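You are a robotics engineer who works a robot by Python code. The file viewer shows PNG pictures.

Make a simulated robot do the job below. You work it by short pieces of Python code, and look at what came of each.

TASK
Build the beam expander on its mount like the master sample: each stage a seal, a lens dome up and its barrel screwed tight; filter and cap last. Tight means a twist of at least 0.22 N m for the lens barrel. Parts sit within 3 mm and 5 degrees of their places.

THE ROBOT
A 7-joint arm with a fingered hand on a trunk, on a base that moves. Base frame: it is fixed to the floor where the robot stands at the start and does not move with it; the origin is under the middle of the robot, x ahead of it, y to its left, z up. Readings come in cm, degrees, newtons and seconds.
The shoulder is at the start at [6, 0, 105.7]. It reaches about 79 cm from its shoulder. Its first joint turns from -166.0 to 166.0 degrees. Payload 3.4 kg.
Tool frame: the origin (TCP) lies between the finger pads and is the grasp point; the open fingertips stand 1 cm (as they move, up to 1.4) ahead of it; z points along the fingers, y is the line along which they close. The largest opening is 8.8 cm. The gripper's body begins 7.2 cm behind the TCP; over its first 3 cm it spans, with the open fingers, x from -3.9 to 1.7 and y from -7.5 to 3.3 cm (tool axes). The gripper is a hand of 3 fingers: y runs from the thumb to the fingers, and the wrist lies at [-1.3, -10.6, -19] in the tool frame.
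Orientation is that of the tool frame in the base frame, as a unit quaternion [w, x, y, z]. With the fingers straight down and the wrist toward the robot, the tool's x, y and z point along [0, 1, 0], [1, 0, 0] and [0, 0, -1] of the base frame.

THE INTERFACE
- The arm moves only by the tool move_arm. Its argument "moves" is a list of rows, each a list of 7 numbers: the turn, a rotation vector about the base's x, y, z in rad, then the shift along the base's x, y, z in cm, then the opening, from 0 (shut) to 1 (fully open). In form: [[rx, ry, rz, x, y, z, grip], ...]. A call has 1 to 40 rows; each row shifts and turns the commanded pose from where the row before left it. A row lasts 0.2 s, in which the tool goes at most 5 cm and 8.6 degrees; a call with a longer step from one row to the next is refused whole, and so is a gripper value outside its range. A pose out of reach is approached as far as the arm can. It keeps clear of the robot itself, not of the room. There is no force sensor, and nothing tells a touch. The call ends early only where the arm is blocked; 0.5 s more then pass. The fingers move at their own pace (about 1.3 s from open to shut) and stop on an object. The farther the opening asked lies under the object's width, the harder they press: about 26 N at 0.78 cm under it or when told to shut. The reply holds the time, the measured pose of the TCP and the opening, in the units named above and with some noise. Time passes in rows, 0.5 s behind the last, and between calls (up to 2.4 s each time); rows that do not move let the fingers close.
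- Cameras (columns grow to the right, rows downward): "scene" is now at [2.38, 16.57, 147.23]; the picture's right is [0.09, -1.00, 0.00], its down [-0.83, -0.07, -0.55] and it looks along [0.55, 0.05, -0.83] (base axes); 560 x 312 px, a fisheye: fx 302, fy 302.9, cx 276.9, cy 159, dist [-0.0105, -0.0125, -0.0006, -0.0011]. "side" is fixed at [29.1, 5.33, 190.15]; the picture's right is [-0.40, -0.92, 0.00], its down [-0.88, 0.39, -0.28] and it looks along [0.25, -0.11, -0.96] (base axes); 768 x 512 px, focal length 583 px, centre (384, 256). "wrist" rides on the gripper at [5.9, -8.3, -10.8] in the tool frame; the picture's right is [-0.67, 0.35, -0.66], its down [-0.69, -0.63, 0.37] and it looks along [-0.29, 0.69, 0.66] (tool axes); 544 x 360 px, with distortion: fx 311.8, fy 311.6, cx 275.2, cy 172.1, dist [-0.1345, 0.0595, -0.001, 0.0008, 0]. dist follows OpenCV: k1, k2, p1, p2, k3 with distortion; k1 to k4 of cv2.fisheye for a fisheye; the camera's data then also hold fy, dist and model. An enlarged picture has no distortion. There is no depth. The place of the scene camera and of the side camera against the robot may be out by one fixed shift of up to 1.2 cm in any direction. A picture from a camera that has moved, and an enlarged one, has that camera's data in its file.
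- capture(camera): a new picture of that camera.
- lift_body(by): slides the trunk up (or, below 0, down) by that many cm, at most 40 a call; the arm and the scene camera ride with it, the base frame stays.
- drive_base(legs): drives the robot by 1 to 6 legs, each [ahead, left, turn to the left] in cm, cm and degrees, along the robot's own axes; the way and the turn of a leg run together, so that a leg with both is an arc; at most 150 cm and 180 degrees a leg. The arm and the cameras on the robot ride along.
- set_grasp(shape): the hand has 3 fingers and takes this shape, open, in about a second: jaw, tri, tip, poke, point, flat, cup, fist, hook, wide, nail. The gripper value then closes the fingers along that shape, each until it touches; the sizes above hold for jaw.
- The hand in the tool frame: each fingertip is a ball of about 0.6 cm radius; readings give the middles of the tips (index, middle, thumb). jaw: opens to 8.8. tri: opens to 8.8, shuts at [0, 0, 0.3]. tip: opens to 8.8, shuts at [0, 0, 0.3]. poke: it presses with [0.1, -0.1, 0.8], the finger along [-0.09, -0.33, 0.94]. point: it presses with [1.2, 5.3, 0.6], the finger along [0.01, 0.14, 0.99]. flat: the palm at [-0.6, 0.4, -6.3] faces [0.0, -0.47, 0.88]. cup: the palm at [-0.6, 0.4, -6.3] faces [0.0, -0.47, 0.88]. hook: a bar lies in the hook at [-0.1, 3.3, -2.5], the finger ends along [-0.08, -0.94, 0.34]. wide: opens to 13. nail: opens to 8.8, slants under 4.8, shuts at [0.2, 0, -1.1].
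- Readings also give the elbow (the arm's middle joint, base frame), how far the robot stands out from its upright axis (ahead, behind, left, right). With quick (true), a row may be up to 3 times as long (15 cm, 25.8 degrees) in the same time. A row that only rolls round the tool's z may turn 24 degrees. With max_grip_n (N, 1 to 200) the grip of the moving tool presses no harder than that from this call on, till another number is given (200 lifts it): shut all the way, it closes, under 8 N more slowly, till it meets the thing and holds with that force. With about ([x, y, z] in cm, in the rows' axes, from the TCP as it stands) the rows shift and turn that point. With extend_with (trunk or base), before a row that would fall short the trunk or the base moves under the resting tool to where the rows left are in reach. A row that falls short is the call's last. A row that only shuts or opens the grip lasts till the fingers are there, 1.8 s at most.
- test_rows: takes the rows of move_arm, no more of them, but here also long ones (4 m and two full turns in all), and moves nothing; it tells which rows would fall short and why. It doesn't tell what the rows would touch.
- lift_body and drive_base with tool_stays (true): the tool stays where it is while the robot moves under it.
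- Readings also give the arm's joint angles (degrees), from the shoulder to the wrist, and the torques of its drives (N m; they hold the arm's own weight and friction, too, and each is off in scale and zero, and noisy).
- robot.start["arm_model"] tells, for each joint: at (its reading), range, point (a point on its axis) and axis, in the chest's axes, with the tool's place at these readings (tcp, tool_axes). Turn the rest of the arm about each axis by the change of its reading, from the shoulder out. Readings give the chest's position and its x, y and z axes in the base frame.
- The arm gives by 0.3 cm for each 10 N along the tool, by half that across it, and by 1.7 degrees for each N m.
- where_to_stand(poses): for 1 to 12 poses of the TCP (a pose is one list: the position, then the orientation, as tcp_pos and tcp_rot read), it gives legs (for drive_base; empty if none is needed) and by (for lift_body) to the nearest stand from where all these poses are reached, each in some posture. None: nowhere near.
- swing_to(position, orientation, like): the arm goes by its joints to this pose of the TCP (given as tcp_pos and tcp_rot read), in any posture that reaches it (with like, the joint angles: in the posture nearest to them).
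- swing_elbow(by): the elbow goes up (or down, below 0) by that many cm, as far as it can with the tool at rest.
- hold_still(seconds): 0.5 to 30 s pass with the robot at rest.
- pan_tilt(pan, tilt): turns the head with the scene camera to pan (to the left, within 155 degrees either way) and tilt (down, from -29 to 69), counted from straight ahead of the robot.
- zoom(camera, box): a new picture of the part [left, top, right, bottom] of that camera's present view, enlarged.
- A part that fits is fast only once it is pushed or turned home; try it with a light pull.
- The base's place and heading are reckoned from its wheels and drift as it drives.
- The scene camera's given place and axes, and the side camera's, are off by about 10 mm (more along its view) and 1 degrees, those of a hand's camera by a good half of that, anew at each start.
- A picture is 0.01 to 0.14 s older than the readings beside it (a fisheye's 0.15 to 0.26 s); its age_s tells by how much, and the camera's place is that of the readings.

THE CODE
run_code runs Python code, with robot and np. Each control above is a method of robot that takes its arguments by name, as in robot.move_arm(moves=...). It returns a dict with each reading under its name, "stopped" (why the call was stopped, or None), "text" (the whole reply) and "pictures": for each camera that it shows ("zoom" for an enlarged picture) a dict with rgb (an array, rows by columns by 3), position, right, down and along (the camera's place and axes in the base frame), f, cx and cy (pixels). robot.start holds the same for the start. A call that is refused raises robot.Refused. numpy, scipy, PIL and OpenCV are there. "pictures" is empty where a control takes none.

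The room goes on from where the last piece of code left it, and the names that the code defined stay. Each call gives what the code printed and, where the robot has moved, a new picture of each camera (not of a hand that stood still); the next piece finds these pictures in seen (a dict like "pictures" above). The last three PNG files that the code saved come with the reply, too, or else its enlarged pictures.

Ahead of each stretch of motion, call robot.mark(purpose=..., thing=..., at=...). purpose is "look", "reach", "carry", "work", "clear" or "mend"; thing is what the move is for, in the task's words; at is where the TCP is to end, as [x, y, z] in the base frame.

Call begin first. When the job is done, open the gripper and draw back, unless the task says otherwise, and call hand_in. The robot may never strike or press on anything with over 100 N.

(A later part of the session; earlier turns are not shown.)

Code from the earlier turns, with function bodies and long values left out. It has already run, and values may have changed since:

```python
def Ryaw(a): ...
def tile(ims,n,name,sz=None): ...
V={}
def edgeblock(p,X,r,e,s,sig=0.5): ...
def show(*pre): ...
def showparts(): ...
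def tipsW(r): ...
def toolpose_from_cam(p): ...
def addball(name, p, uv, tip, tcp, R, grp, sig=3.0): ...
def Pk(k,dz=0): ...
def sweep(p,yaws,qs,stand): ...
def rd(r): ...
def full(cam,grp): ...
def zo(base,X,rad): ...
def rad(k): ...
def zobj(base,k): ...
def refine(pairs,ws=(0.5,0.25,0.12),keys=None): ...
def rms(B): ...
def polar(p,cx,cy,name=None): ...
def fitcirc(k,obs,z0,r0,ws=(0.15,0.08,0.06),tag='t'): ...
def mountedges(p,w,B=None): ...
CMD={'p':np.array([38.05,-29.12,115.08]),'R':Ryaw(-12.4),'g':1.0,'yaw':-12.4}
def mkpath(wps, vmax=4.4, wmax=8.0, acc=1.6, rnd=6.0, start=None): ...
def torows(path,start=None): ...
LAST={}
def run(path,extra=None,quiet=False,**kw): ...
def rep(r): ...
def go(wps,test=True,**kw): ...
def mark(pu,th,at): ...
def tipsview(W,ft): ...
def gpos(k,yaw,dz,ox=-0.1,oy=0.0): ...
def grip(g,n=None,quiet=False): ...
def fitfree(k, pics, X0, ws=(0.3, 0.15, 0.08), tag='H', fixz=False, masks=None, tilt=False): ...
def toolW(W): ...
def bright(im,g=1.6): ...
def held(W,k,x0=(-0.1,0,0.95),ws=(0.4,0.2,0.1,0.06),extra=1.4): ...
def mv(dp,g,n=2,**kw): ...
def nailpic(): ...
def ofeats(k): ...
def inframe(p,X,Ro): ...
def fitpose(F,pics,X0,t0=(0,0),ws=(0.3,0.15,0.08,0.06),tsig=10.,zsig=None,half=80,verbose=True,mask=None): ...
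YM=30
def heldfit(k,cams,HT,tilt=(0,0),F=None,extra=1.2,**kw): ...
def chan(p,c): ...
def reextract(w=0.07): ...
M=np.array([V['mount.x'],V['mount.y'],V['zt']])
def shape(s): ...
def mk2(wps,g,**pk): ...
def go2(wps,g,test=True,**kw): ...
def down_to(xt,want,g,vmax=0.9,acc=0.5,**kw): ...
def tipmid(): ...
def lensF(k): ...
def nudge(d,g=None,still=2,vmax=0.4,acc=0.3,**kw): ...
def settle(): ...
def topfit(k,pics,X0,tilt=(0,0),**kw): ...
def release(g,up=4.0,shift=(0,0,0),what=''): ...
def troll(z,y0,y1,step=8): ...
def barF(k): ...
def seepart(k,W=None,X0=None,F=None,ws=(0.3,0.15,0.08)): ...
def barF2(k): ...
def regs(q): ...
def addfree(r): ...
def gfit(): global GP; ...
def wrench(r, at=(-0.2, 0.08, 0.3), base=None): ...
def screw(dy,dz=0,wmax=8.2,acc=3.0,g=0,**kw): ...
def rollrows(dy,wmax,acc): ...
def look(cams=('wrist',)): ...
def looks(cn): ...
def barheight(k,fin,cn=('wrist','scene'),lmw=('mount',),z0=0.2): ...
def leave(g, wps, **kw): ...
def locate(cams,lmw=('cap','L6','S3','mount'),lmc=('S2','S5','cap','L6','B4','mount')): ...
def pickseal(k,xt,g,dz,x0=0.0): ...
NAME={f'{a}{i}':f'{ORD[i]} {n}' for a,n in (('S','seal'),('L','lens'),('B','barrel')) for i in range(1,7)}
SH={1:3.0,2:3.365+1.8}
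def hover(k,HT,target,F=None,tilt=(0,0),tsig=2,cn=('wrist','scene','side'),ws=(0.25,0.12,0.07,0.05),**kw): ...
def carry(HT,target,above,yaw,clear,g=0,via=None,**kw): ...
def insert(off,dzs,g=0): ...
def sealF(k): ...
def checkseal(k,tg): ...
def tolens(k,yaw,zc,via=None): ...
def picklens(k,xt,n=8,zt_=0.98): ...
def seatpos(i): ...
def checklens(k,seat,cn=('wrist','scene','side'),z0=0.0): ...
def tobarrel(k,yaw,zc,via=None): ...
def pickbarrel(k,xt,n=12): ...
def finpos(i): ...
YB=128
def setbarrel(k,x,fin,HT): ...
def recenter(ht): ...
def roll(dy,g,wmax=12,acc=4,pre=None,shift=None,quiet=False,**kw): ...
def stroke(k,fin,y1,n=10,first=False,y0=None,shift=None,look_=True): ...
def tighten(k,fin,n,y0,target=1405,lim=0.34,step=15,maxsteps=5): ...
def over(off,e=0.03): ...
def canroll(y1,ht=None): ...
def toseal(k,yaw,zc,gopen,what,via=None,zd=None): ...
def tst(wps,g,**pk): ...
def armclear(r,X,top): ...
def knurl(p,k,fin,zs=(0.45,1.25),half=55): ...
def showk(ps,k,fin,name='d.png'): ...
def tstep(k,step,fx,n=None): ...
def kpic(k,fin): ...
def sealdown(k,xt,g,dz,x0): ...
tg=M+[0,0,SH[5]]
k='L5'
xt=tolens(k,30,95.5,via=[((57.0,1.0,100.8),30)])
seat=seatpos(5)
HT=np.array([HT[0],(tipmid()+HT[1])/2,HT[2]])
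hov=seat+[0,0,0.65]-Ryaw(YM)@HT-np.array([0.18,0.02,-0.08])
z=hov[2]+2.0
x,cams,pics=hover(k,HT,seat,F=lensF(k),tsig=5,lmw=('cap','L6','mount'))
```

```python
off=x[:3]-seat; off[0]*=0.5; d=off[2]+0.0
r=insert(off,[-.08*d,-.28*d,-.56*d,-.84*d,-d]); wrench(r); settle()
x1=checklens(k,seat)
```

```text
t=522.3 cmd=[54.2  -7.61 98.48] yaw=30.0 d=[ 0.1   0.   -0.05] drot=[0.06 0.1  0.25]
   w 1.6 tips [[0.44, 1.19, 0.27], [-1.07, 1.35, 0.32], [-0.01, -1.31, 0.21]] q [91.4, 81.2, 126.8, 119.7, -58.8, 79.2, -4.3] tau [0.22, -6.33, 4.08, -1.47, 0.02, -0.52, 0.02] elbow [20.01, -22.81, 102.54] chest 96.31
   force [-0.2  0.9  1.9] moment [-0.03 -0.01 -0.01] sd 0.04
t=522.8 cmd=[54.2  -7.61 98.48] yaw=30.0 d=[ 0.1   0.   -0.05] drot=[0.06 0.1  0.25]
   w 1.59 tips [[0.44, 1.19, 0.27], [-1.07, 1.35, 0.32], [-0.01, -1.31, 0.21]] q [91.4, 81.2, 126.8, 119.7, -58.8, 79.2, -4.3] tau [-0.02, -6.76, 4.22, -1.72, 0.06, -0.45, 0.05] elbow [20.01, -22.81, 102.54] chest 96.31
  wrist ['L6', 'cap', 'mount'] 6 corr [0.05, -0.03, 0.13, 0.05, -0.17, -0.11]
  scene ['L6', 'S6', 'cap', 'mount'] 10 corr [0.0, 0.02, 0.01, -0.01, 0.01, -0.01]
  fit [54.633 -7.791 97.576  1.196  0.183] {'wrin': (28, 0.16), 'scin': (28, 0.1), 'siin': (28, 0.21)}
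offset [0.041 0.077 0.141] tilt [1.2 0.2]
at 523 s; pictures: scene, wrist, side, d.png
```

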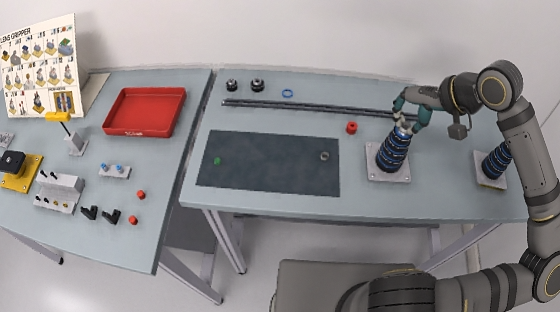

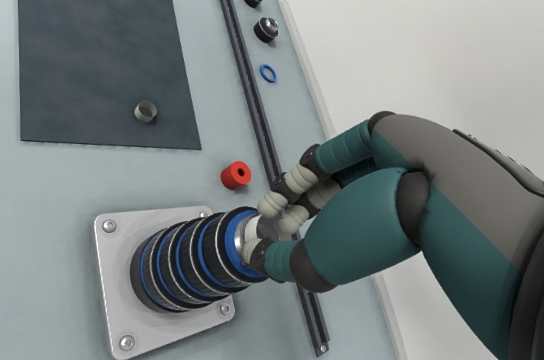

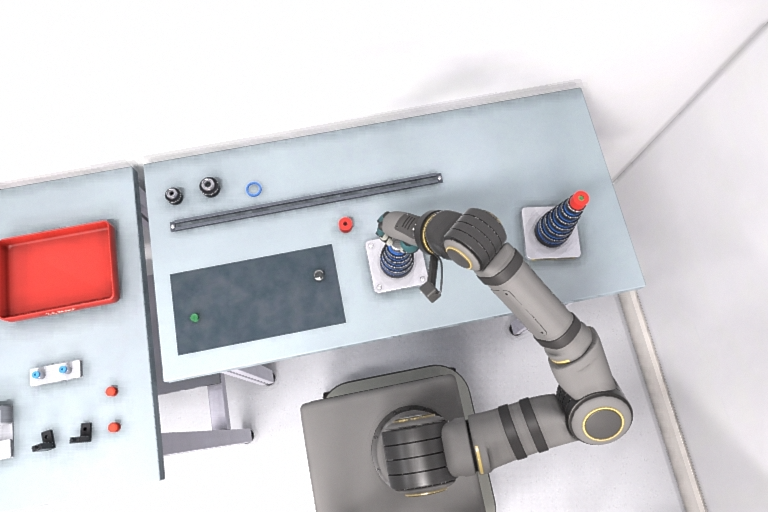

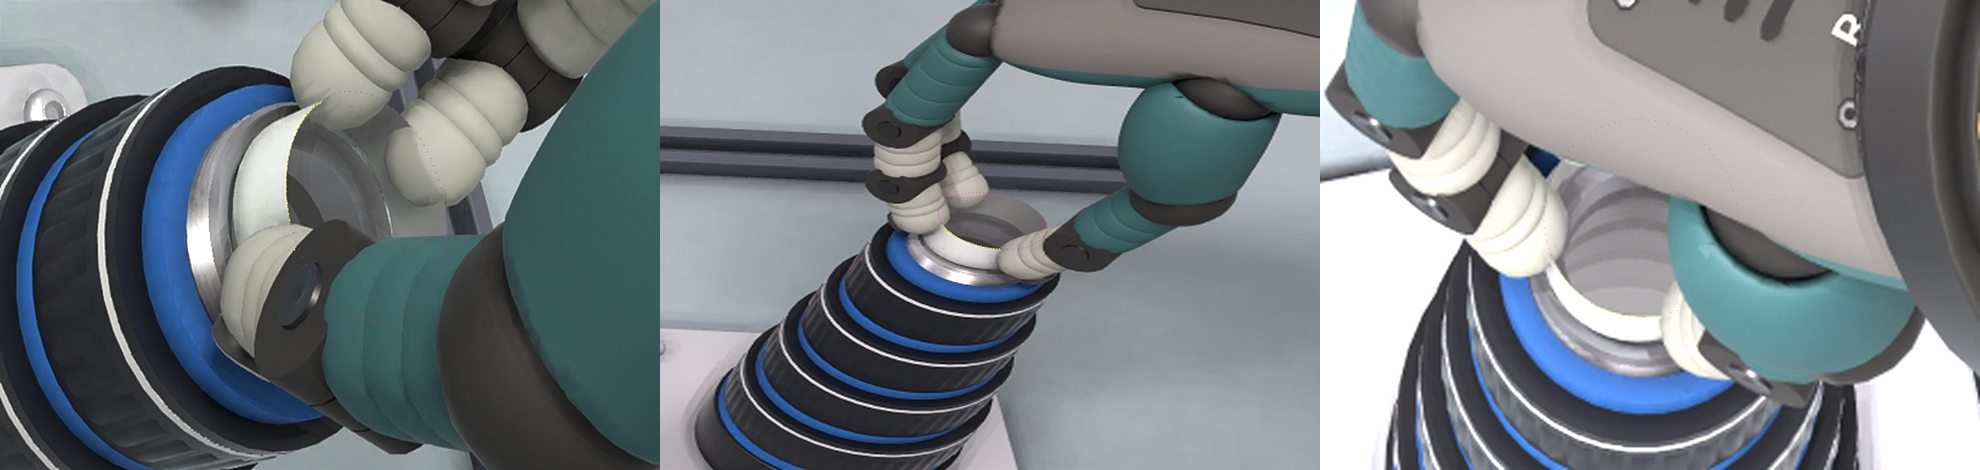

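```python
r=nudge([-0.05,-0.10,-0.02],still=1); wrench(r)
x1=checklens(k,seat,z0=0.05)
```

```text
t=523.9 cmd=[54.15 -7.71 98.46] yaw=30.0 d=[ 0.13  0.11 -0.03] drot=[0.   0.   0.25]
   w 1.59 tips [[0.44, 1.19, 0.27], [-0.98, 1.41, 0.28], [-0.01, -1.29, 0.13]] q [91.7, 81.4, 126.8, 119.8, -58.8, 79.2, -4.4] tau [0.34, -6.64, 3.74, -1.68, 0.04, 0.02, 0.01] elbow [19.85, -22.99, 102.37] chest 96.31
   force [-0.1 -1.3  2.4] moment [ 0.01  0.01 -0.01] sd 0.04
  wrist ['L6', 'cap', 'mount'] 6 corr [-0.11, 0.0, 0.06, -0.07, -0.01, -0.01]
  scene ['L6', 'S6', 'cap', 'mount'] 10 corr [0.01, 0.02, 0.02, -0.01, 0.02, -0.01]
  fit [ 5.4553e+01 -7.8500e+00  9.7508e+01  1.4000e-02  2.8760e+00] {'wrin': (29, 0.53), 'scin': (28, 0.58), 'siin': (27, 0.21)}
offset [-0.039  0.018  0.073] tilt [0.  2.9]
at 524 s; pictures: scene, wrist, side, d.png
```

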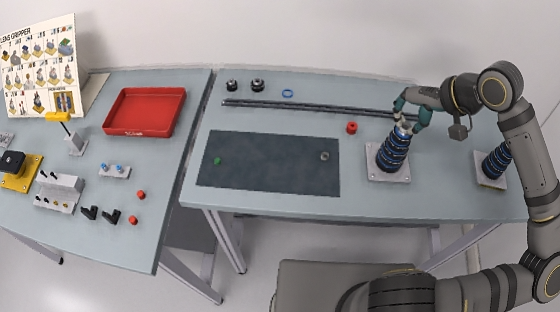

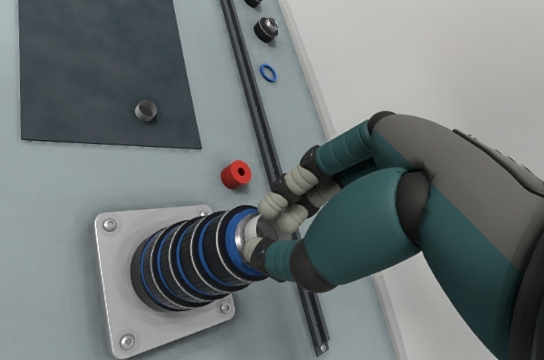

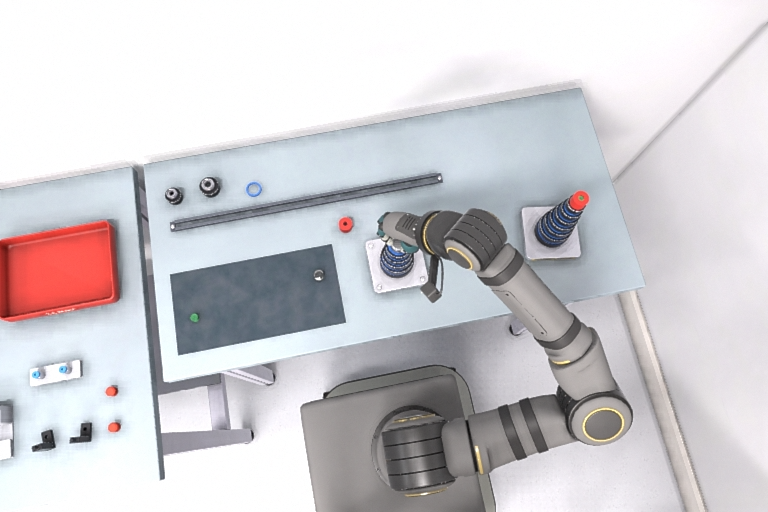

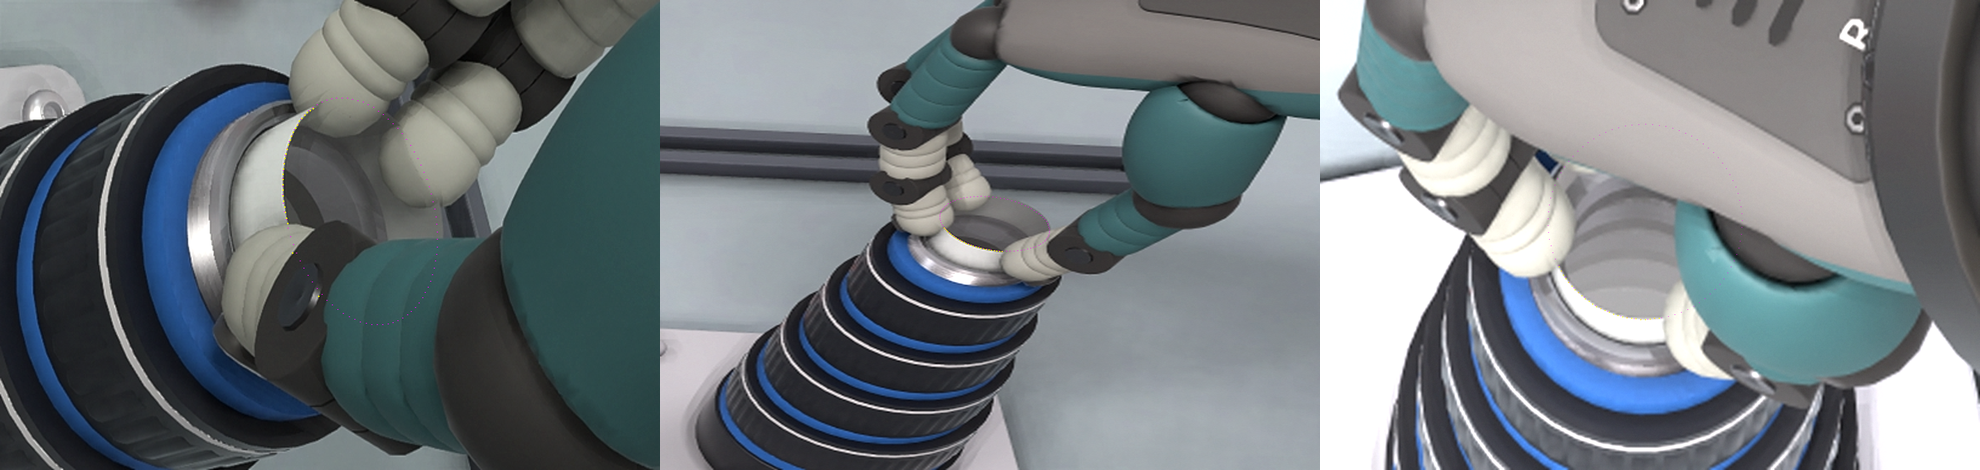

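```python
release((2*rad(k)+1.9)/8.8,3.5,(0.04,-0.01,0),NAME[k])
x1=checklens(k,seat)
```

```text
t=526.7 cmd=[ 54.19  -7.72 101.96] yaw=30.0 d=[ 0.27  0.1  -0.16] drot=[0.06 0.1  0.25]
   w 4.11 tips [[0.52, 2.6, 0.29], [-0.87, 2.69, 0.23], [-0.03, -2.69, 0.13]] q [89.5, 77.4, 130.0, 114.0, -55.5, 82.2, -4.5] tau [0.24, -7.13, 4.88, -1.91, 0.16, -0.44, 0.05] elbow [20.91, -22.58, 104.4] chest 96.31
  wrist ['L6', 'cap', 'mount'] 5 corr [-0.01, 0.06, -0.03, 0.03, -0.04, 0.01]
  scene ['L6', 'S6', 'cap', 'mount'] 10 corr [0.0, 0.02, 0.01, -0.01, 0.0, -0.01]
  fit [54.617 -7.829 97.324  2.871  0.323] {'wrin': (53, 0.2), 'scin': (55, 0.34), 'siin': (60, 0.42)}
offset [ 0.025  0.039 -0.112] tilt [2.9 0.3]
at 527 s; pictures: scene, wrist, side, d.png
```

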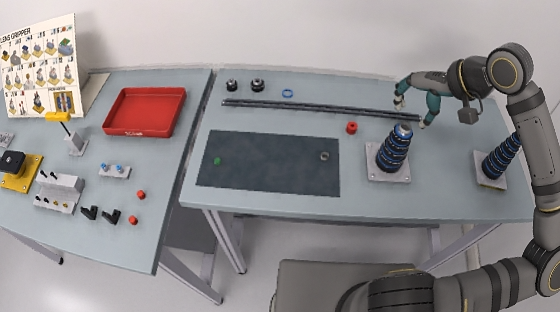

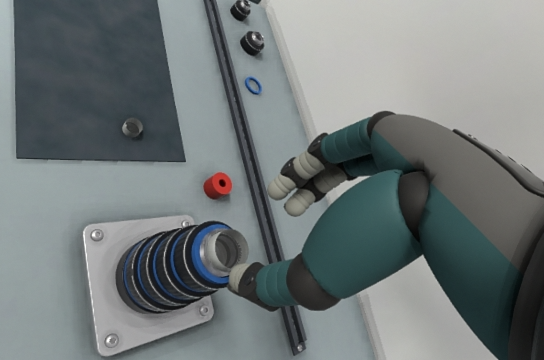

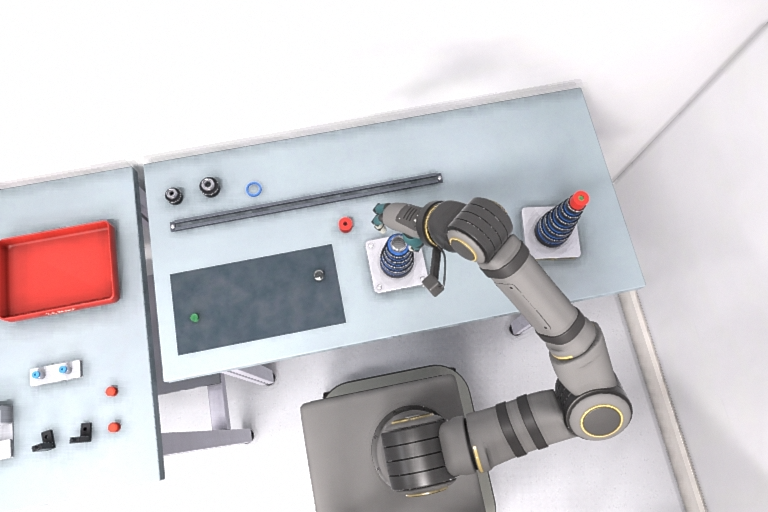

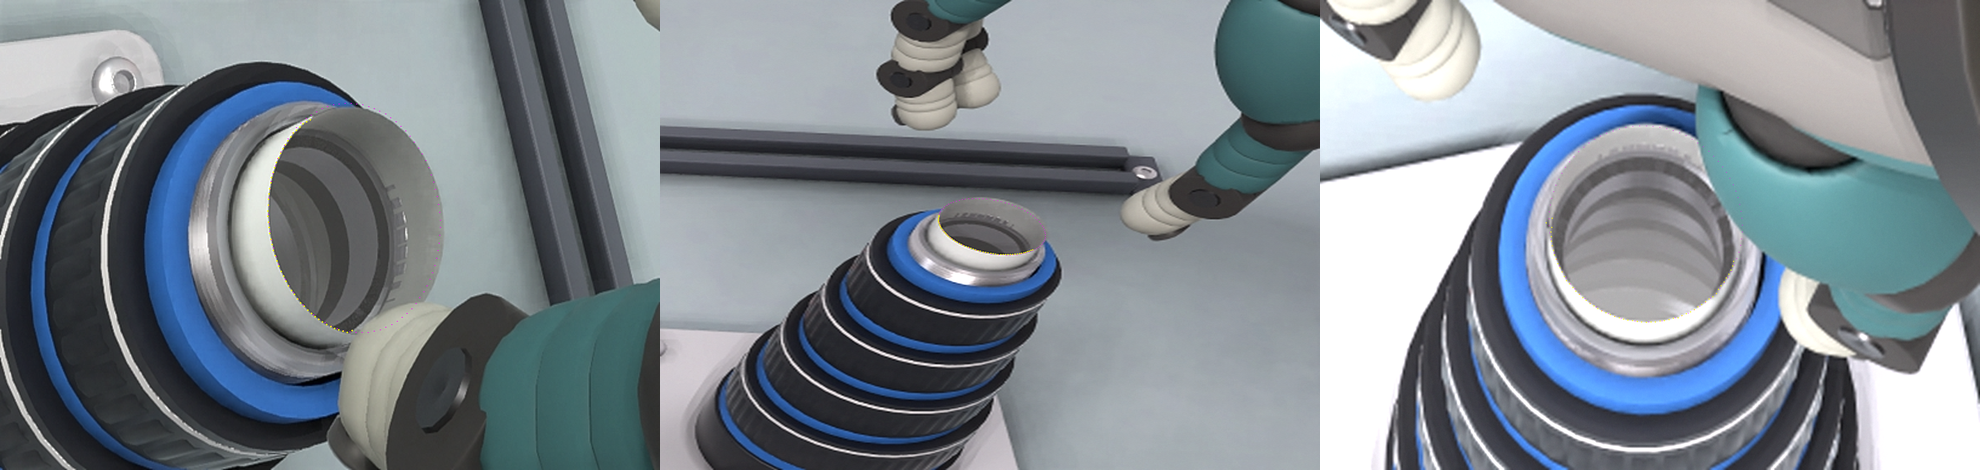

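```python
print(ofeats('L5'),[ (kk,round(V[kk+'.h'],3),round(V[kk+'.r'],3)) for kk in ('L1','L2','L3','L4','L5','L6','F')])
cams=looks(('wrist','scene','side')); locate(cams)
pics=[zo(c,seat+[0,0,0.5],rad(k)+0.7) for c in cams]
tile([bright(p['rgb'],1.2) for p in pics],3,'d.png',(660,460))
```

```text
[('of', np.float64(0.9153347861008047), np.float64(1.1434197966635022), 'far', 'lens', -1), ('on', 0.0, np.float64(1.1434197966635022), 'near', 'lens', -1), ('in', np.float64(0.9153347861008047), np.float64(1.1434197966635022), 'near', 'lens', 1)] [('L1', np.float64(0.908), np.float64(2.341)), ('L2', np.float64(0.916), np.float64(2.042)), ('L3', np.float64(0.915), np.float64(1.743)), ('L4', np.float64(0.919), np.float64(1.443)), ('L5', np.float64(0.915), np.float64(1.143)), ('L6', np.float64(0.919), np.float64(0.847)), ('F', np.float64(0.916), np.float64(0.644))]
  wrist ['L6', 'cap', 'mount'] 5 corr [-0.01, 0.06, -0.03, 0.03, -0.04, 0.01]
  scene ['L6', 'S6', 'cap', 'mount'] 10 corr [0.0, 0.02, 0.01, -0.01, 0.01, -0.01]
at 527 s; pictures: d.png
```

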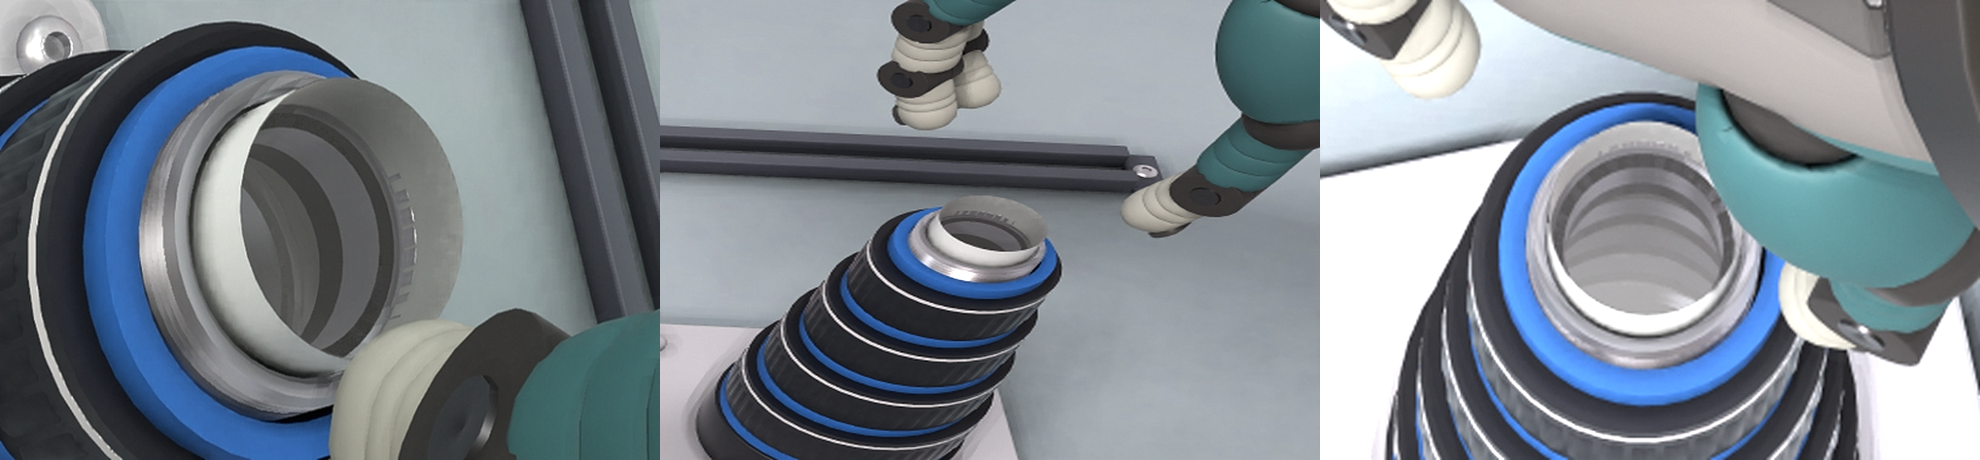

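```python
def checklens2(k,seat,pics,z0=-0.05,t0=(0,0)):
    F=[('in',V[k+'.h'],V[k+'.r'],'near','lens',1),('of',V[k+'.h'],V[k+'.r'],'far','lum',1)]
    x1,ims=fitpose(F,pics,seat+[0,0,z0],t0,ws=(0.12,0.07,0.04),tsig=8,half=65); print('offset',(x1[:3]-seat).round(3),'tilt',x1[3:].round(1)); return x1,ims
x1,ims=checklens2(k,seat,pics[:2]); tile([bright(i,1.2) for i in ims],2,'d.png',(900,600))
x1,_=checklens2(k,seat,pics[:1]); x1,_=checklens2(k,seat,pics[1:2])
```

```text
fit [ 5.4614e+01 -7.9030e+00  9.7354e+01 -6.4000e-02 -3.0400e-01] {'wrin': (59, 0.14), 'wrof': (60, 0.08), 'scin': (60, 0.54)}
offset [ 0.023 -0.035 -0.081] tilt [-0.1 -0.3]
  fit [ 5.4623e+01 -7.9040e+00  9.7344e+01 -4.7000e-02 -4.4700e-01] {'wrin': (59, 0.08), 'wrof': (60, 0.08)}
offset [ 0.031 -0.036 -0.091] tilt [-0.  -0.4]
  fit [55.211 -8.462 96.481  0.382  2.452] {'scin': (60, 0.08), 'scof': (10, 0.52)}
offset [ 0.619 -0.594 -0.954] tilt [0.4 2.5]
at 527 s; pictures: d.png
```

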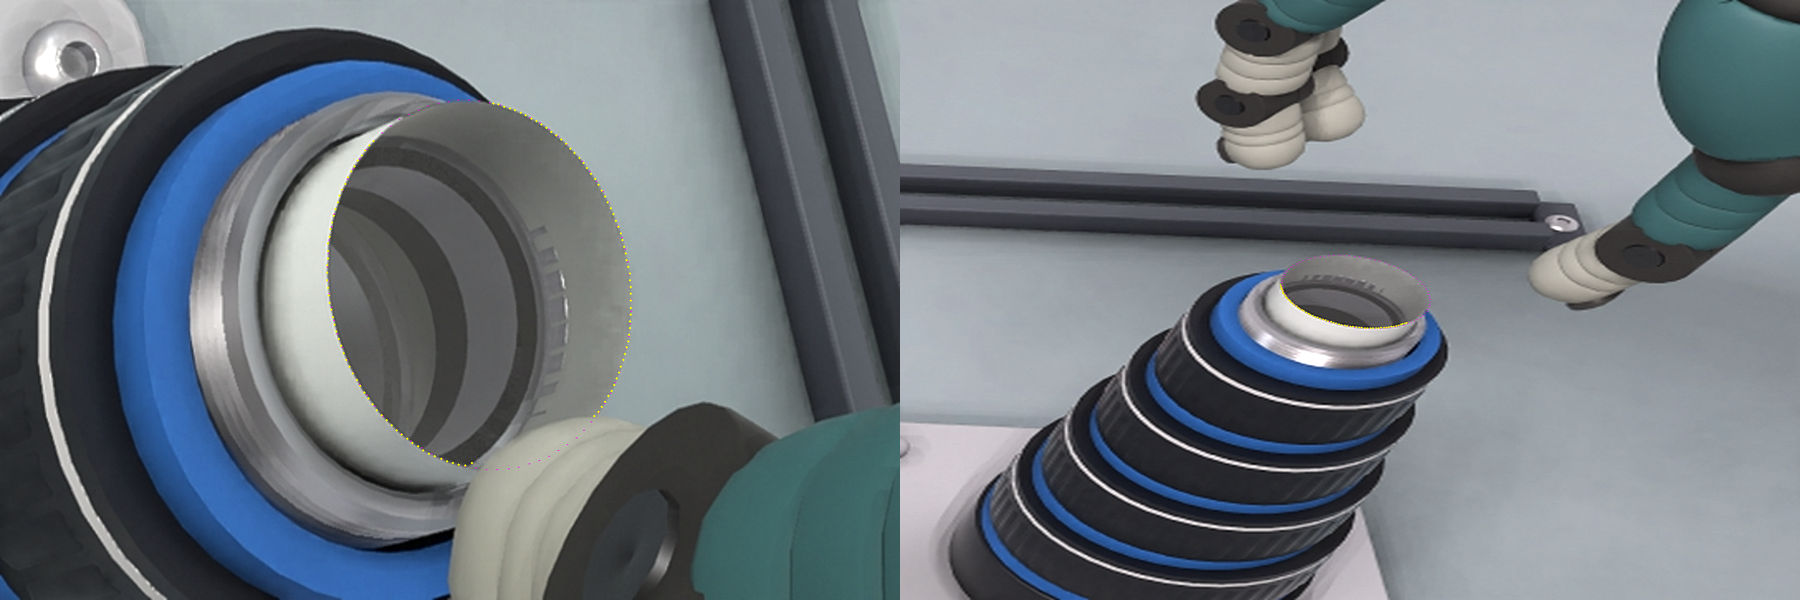

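```python
SH[5]-=0.05
k='B5'
xt=tobarrel(k,30,97.0,via=[((64,1.5,102.0),30)])
print(armclear(LAST['r'],M,98.3)[1])
```

```text
t=530.9 cmd=[81.77 18.79 89.41] yaw=30.0 d=[0.27 0.18 0.01] drot=[-0.04  0.16  0.25]
   w 4.78 tips [[0.55, 2.98, 0.38], [-0.88, 3.11, 0.32], [-0.03, -3.14, 0.22]] q [11.4, 69.3, 83.3, 62.9, -74.6, 57.1, 10.1] tau [-0.19, -11.73, 5.15, -2.05, 0.08, -0.39, 0.01] elbow [47.32, -4.34, 104.98] chest 96.21
  fit [ 8.2084e+01  1.8495e+01  8.4938e+01 -2.0000e-03  1.0000e-03] {'wron': (54, 0.08), 'wrwl': (46, 0.08), 'wrtop': (26, 0.09)}
B5 seen-model [ 0.08 -0.12 -0.17] in tool [-0.339 -0.087  4.292]
[32.6, 25.4, 10.5, 9.6, 11.6, 29.6, 32.3]
at 531 s; pictures: scene, wrist, side, d.png
```

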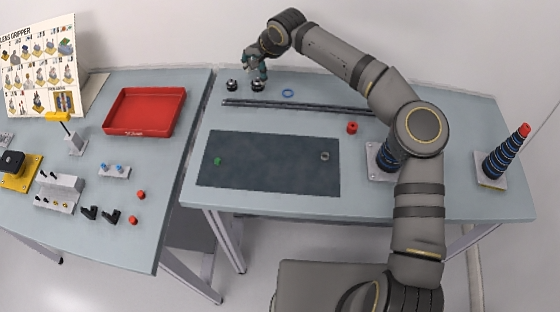

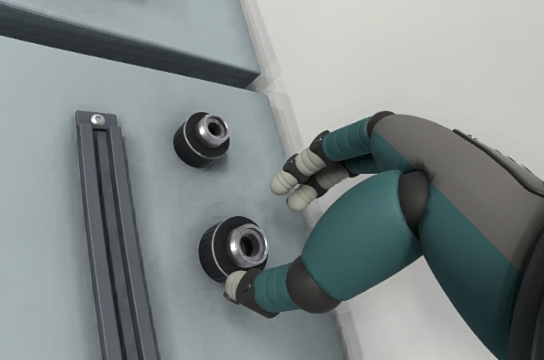

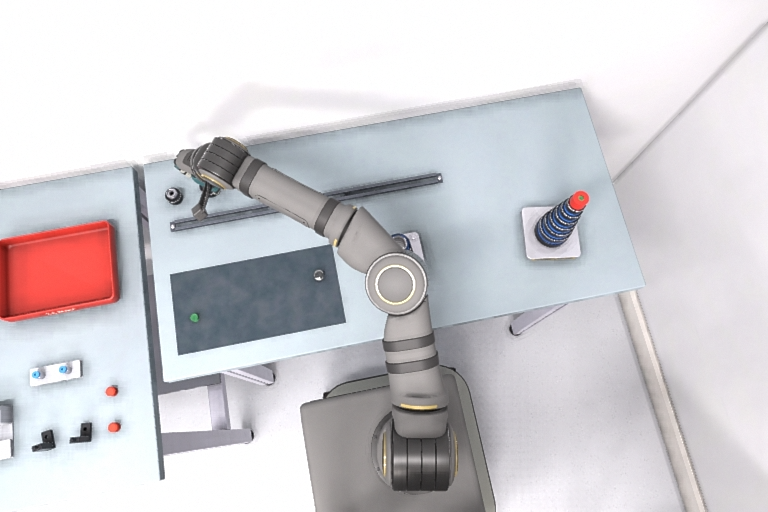

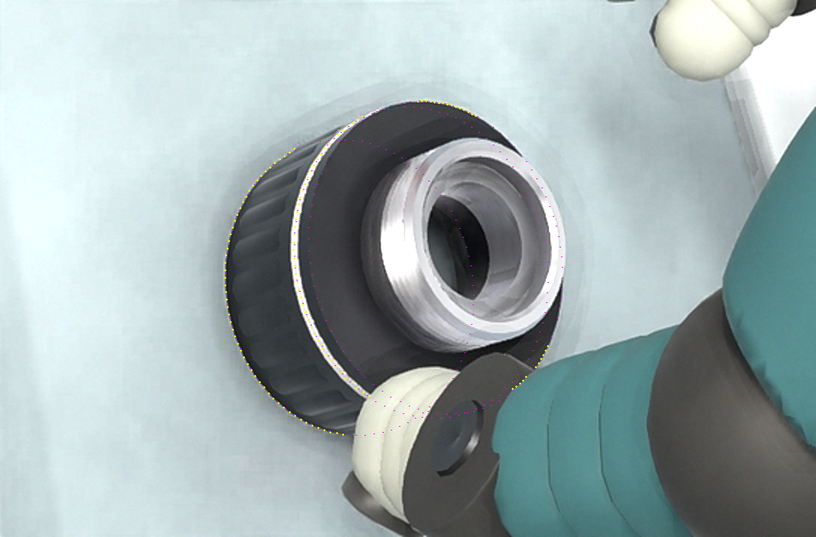

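```python
r=robot.lift_body(by=5,tool_stays=True); LAST['r']=r; print(r['stopped']); rep(r); addfree(r)
print(armclear(r,M,98.3))
xt,im,W,pz=seepart(k)
```

```text
None
t=532.3 cmd=[81.77 18.79 89.41] yaw=30.0 d=[0.31 0.16 0.04] drot=[0.06 0.1  0.25]
   w 4.78 tips [[0.55, 2.98, 0.38], [-0.88, 3.11, 0.32], [-0.03, -3.14, 0.22]] q [12.7, 73.6, 80.8, 67.1, -79.0, 51.9, 13.0] tau [0.16, -12.0, 5.17, -1.43, 0.08, -0.56, 0.07] elbow [47.83, -5.33, 108.35] chest 101.46
(array([[ 23.6,   2.4,  86.1],
       [ 23.6,   2.4, 101.5],
       [ 30.4,  -0.8, 103.7],
       [ 47.8,  -5.2, 108.3],
       [ 57.5,  -1.2, 109.1],
       [ 73.6,  12.5, 108.4],
       [ 77.2,  14.6, 102.8],
       [ 82.1,  18.9,  89.4]]), [32.6, 25.8, 12.4, 11.5, 13.0, 29.6, 32.2])
  fit [ 8.2068e+01  1.8507e+01  8.4919e+01 -2.0000e-03 -1.0000e-03] {'wron': (53, 0.07), 'wrwl': (46, 0.1), 'wrtop': (24, 0.14)}
B5 seen-model [ 0.07 -0.11 -0.19] in tool [-0.309 -0.156  4.296]
at 532 s; pictures: scene, wrist, side, 1461_zoom.png
```

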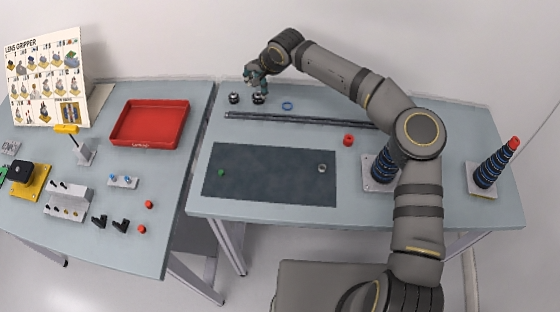

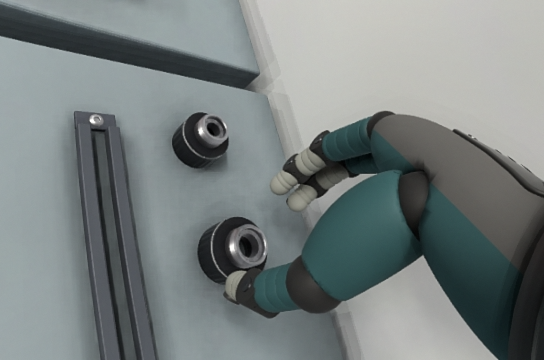

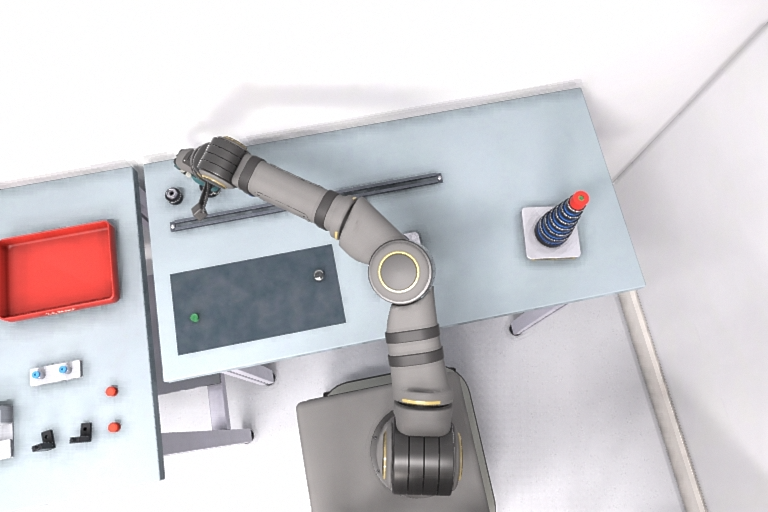

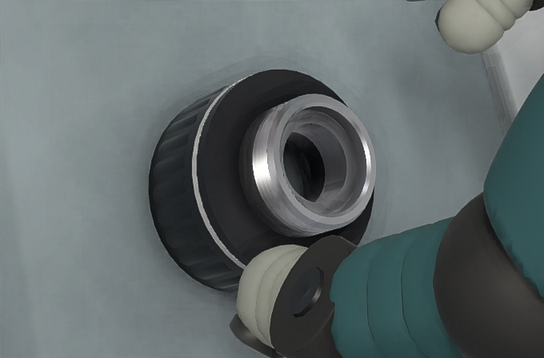

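```python
HT=pickbarrel(k,xt+0.5*np.array([0.07,-0.1,-0.19]))
fin=finpos(5); mark('carry',NAME[k],fin+[0,0,1.6])
hov=fin+[0,0,1.75]-Ryaw(YB)@HT-np.array([0.25,0.03,-0.03]); z=hov[2]+2.0
r=go2([((CMD['p'][0]-3,CMD['p'][1]-2,z-4),CMD['yaw']+4),((68,4,z),CMD['yaw']+40),((hov[0],hov[1],z),YB),(hov,YB)],0,vmax=4.0,acc=1.3,rnd=3); settle()
x,cams,pics=hover(k,HT,fin,F=barF(k),tsig=3,cn=('wrist','scene'),lmw=('mount',))
```

```text
t=533.7 cmd=[81.65 18.6  86.51] yaw=30.0 d=[ 0.21  0.1  -0.13] drot=[0.02 0.26 0.25]
   w 4.78 tips [[0.55, 2.98, 0.38], [-0.88, 3.11, 0.32], [-0.03, -3.14, 0.22]] q [13.4, 75.2, 78.2, 69.0, -80.3, 48.4, 14.3] tau [-0.24, -11.46, 5.32, -1.85, 0.05, -0.46, 0.0] elbow [47.78, -5.76, 107.07] chest 101.44
t=535.1 cmd=[81.65 18.6  86.51] yaw=30.0 d=[ 0.2   0.1  -0.11] drot=[0.02 0.26 0.25]
   w 2.88 tips [[0.52, 1.97, 0.3], [-0.78, 2.1, 0.29], [0.06, -2.08, 0.2]] q [13.4, 75.1, 78.2, 69.0, -80.3, 48.5, 14.3] tau [0.28, -12.0, 5.34, -1.5, -0.05, -0.52, 0.06] elbow [47.78, -5.76, 107.07] chest 101.44
  fit [ 8.2119e+01  1.8411e+01  8.5078e+01 -2.0000e-03  5.0000e-03] {'wron': (38, 0.12), 'wrwl': (37, 0.11), 'wrtop': (15, 0.12)}
B5 seen-model [ 0.08 -0.   -0.14] in tool [-0.21   0.082  1.439]
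t=540.2 cmd=[ 54.23  -8.09 100.33] yaw=128.0 d=[ 0.22  0.05 -0.09] drot=[ 0.07  0.15 -0.3 ]
   w 2.68 tips [[0.49, 1.93, 0.31], [-1.01, 2.09, 0.36], [0.04, -1.9, 0.32]] q [65.4, 65.2, 99.3, 87.1, -28.9, 112.3, -103.8] tau [-0.24, -8.25, 5.03, -1.98, 0.38, 0.13, 0.04] elbow [31.73, -19.86, 112.68] chest 101.12
t=540.7 cmd=[ 54.23  -8.09 100.33] yaw=128.0 d=[ 0.22  0.06 -0.09] drot=[ 0.07  0.15 -0.3 ]
   w 2.68 tips [[0.49, 1.93, 0.31], [-1.01, 2.09, 0.36], [0.04, -1.9, 0.32]] q [65.3, 65.2, 99.3, 87.2, -28.9, 112.3, -103.8] tau [0.2, -8.72, 5.12, -1.81, 0.43, 0.14, 0.05] elbow [31.73, -19.86, 112.68] chest 101.12
  wrist ['mount'] 1 corr [0.02, 0.0, 0.01, 0.0, -0.04, -0.02]
  scene ['L6', 'S6', 'cap', 'mount'] 10 corr [-0.0, 0.01, 0.01, 0.0, 0.01, -0.01]
  fit [54.69  -7.854 98.884  0.13  -0.849] {'wron': (37, 0.22), 'wrwl': (34, 0.13), 'wrtop': (16, 0.7), 'scon': (32, 0.5), 'scwl': (26, 0.38), 'sctop': (15, 0.32)}
offset [0.098 0.013 1.774] tilt [ 0.13 -0.85] in tool [-0.283 -0.011  1.374]
at 541 s; pictures: scene, wrist, side, d.png
```

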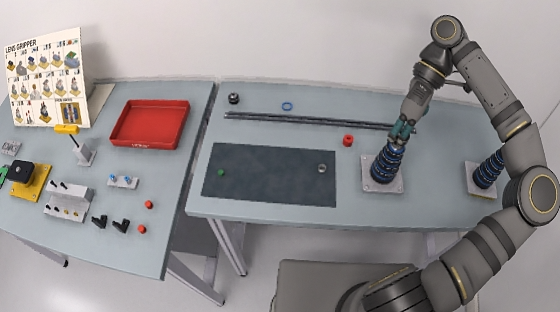

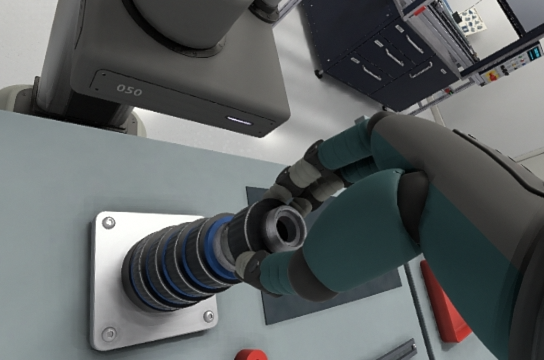

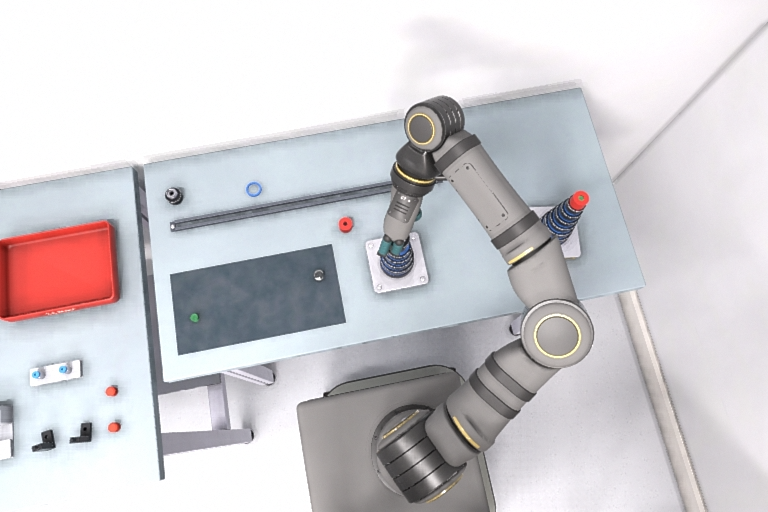

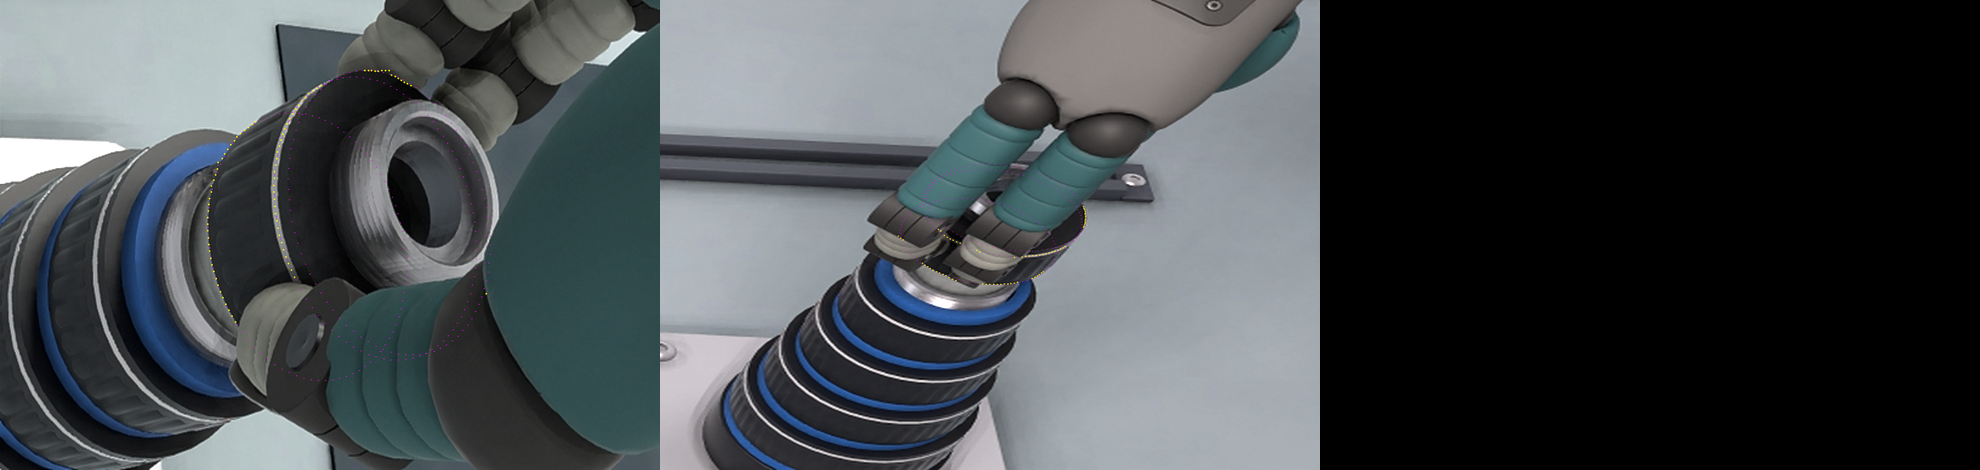

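```python
def below(i,cams,n=2):
    out=[]
    for j in range(i-1,i-1-n,-1):
        kk='B%d'%j; X0=M+[0,0,SH[j+1]-1.8]; ps=[zo(c,X0+[0,0,1.6],rad(kk)+1.0) for c in cams]
        xb,_=fitpose([f for f in ofeats(kk) if f[0]=='wl'],ps,X0,(0,0),ws=(0.2,0.1,0.05),tsig=0.02,half=70); out.append(xb[:3]-X0); print(kk,'seen-model',out[-1].round(3))
    return out[0]
b=below(5,cams,3)
```

```text
fit [54.572 -7.866 94.951  0.     0.   ] {'wrwl': (60, 0.16), 'scwl': (60, 0.13)}
B4 seen-model [-0.019  0.001  0.041]
  fit [54.574 -7.866 92.796  0.     0.   ] {'wrwl': (60, 0.13), 'scwl': (60, 0.11)}
B3 seen-model [-0.018  0.001 -0.009]
  fit [54.577 -7.865 90.646  0.     0.   ] {'wrwl': (60, 0.14), 'scwl': (60, 0.07)}
B2 seen-model [-0.015  0.003  0.004]
at 541 s; pictures: 1483_zoom.png, 1484_zoom.png, 1485_zoom.png
```

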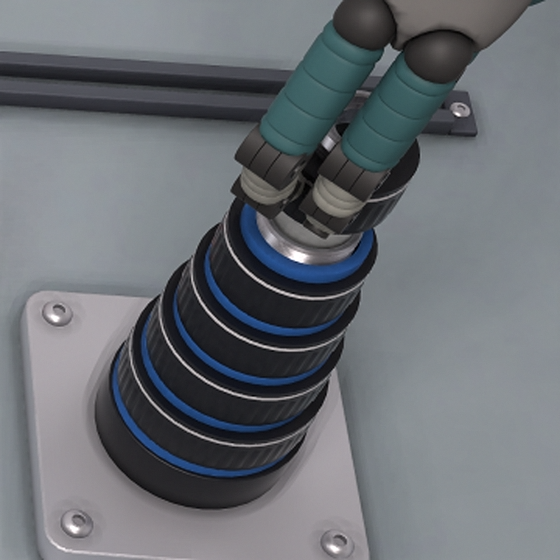

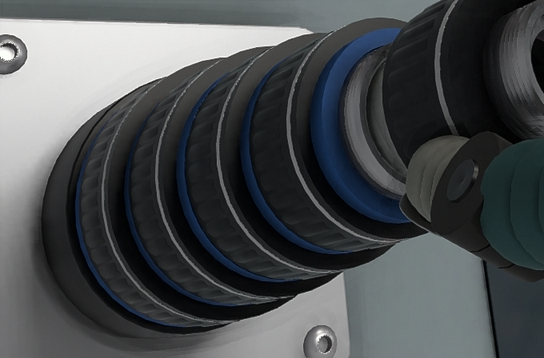

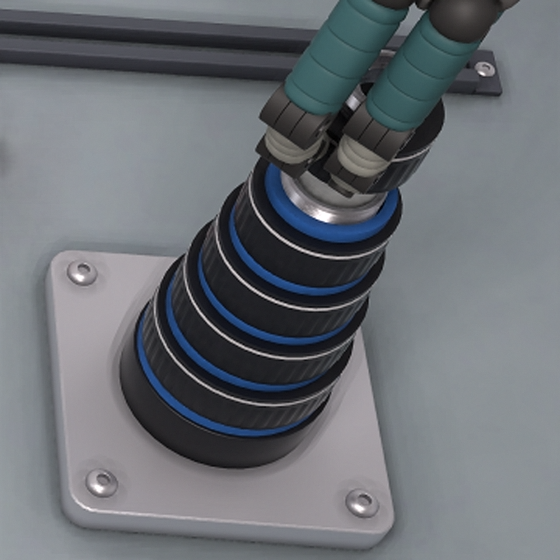

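```python
SH[5]+=0.04; fin=finpos(5)
HT=np.array([-0.283,-0.011,1.374]); x[:2]-=b[:2]
x,ht=setbarrel(k,x,fin,HT)
for y in (-185,-175,-165): print(y,canroll(y,ht).split('\n')[0])
```

```text
t=542.1 cmd=[54.11 -8.1  98.68] yaw=128.0 d=[0.23 0.17 0.09] drot=[0.07 0.15 0.28]
   w 2.66 tips [[0.49, 1.93, 0.31], [-1.01, 2.09, 0.36], [0.0, -2.08, 0.3]] q [66.5, 63.6, 95.9, 89.5, -28.1, 109.4, -107.0] tau [-0.21, -7.32, 3.8, -0.93, 0.22, 0.02, -0.03] elbow [31.23, -19.71, 113.1] chest 101.33
   force [-0.1  1.7  5.4] moment [-0.04 -0.01 -0.05] sd 0.04
t=542.6 cmd=[54.11 -8.1  98.68] yaw=128.0 d=[0.23 0.17 0.09] drot=[0.07 0.15 0.28]
   w 2.66 tips [[0.49, 1.93, 0.31], [-1.01, 2.09, 0.36], [0.0, -2.08, 0.3]] q [66.5, 63.6, 95.9, 89.5, -28.1, 109.4, -107.0] tau [-0.15, -7.82, 3.96, -1.06, 0.28, 0.05, 0.02] elbow [31.23, -19.2, 113.05] chest 101.33
  wrist ['mount'] 1 corr [0.07, 0.09, 0.03, 0.16, -0.1, -0.05]
  scene ['L6', 'S6', 'cap', 'mount'] 10 corr [-0.0, 0.02, 0.01, -0.0, -0.0, -0.01]
  fit [54.585 -7.838 97.473  1.129 -0.718] {'wrwl': (34, 0.1), 'wrtop': (18, 0.74), 'scwl': (23, 0.83), 'sctop': (15, 0.22)}
offset [-0.007  0.03   0.323] tilt [ 1.13 -0.72] in tool [-0.351  0.004  1.343]
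-185 every row is in reach
-175 every row is in reach
-165 every row is in reach
at 543 s; pictures: scene, wrist, side, d.png
```

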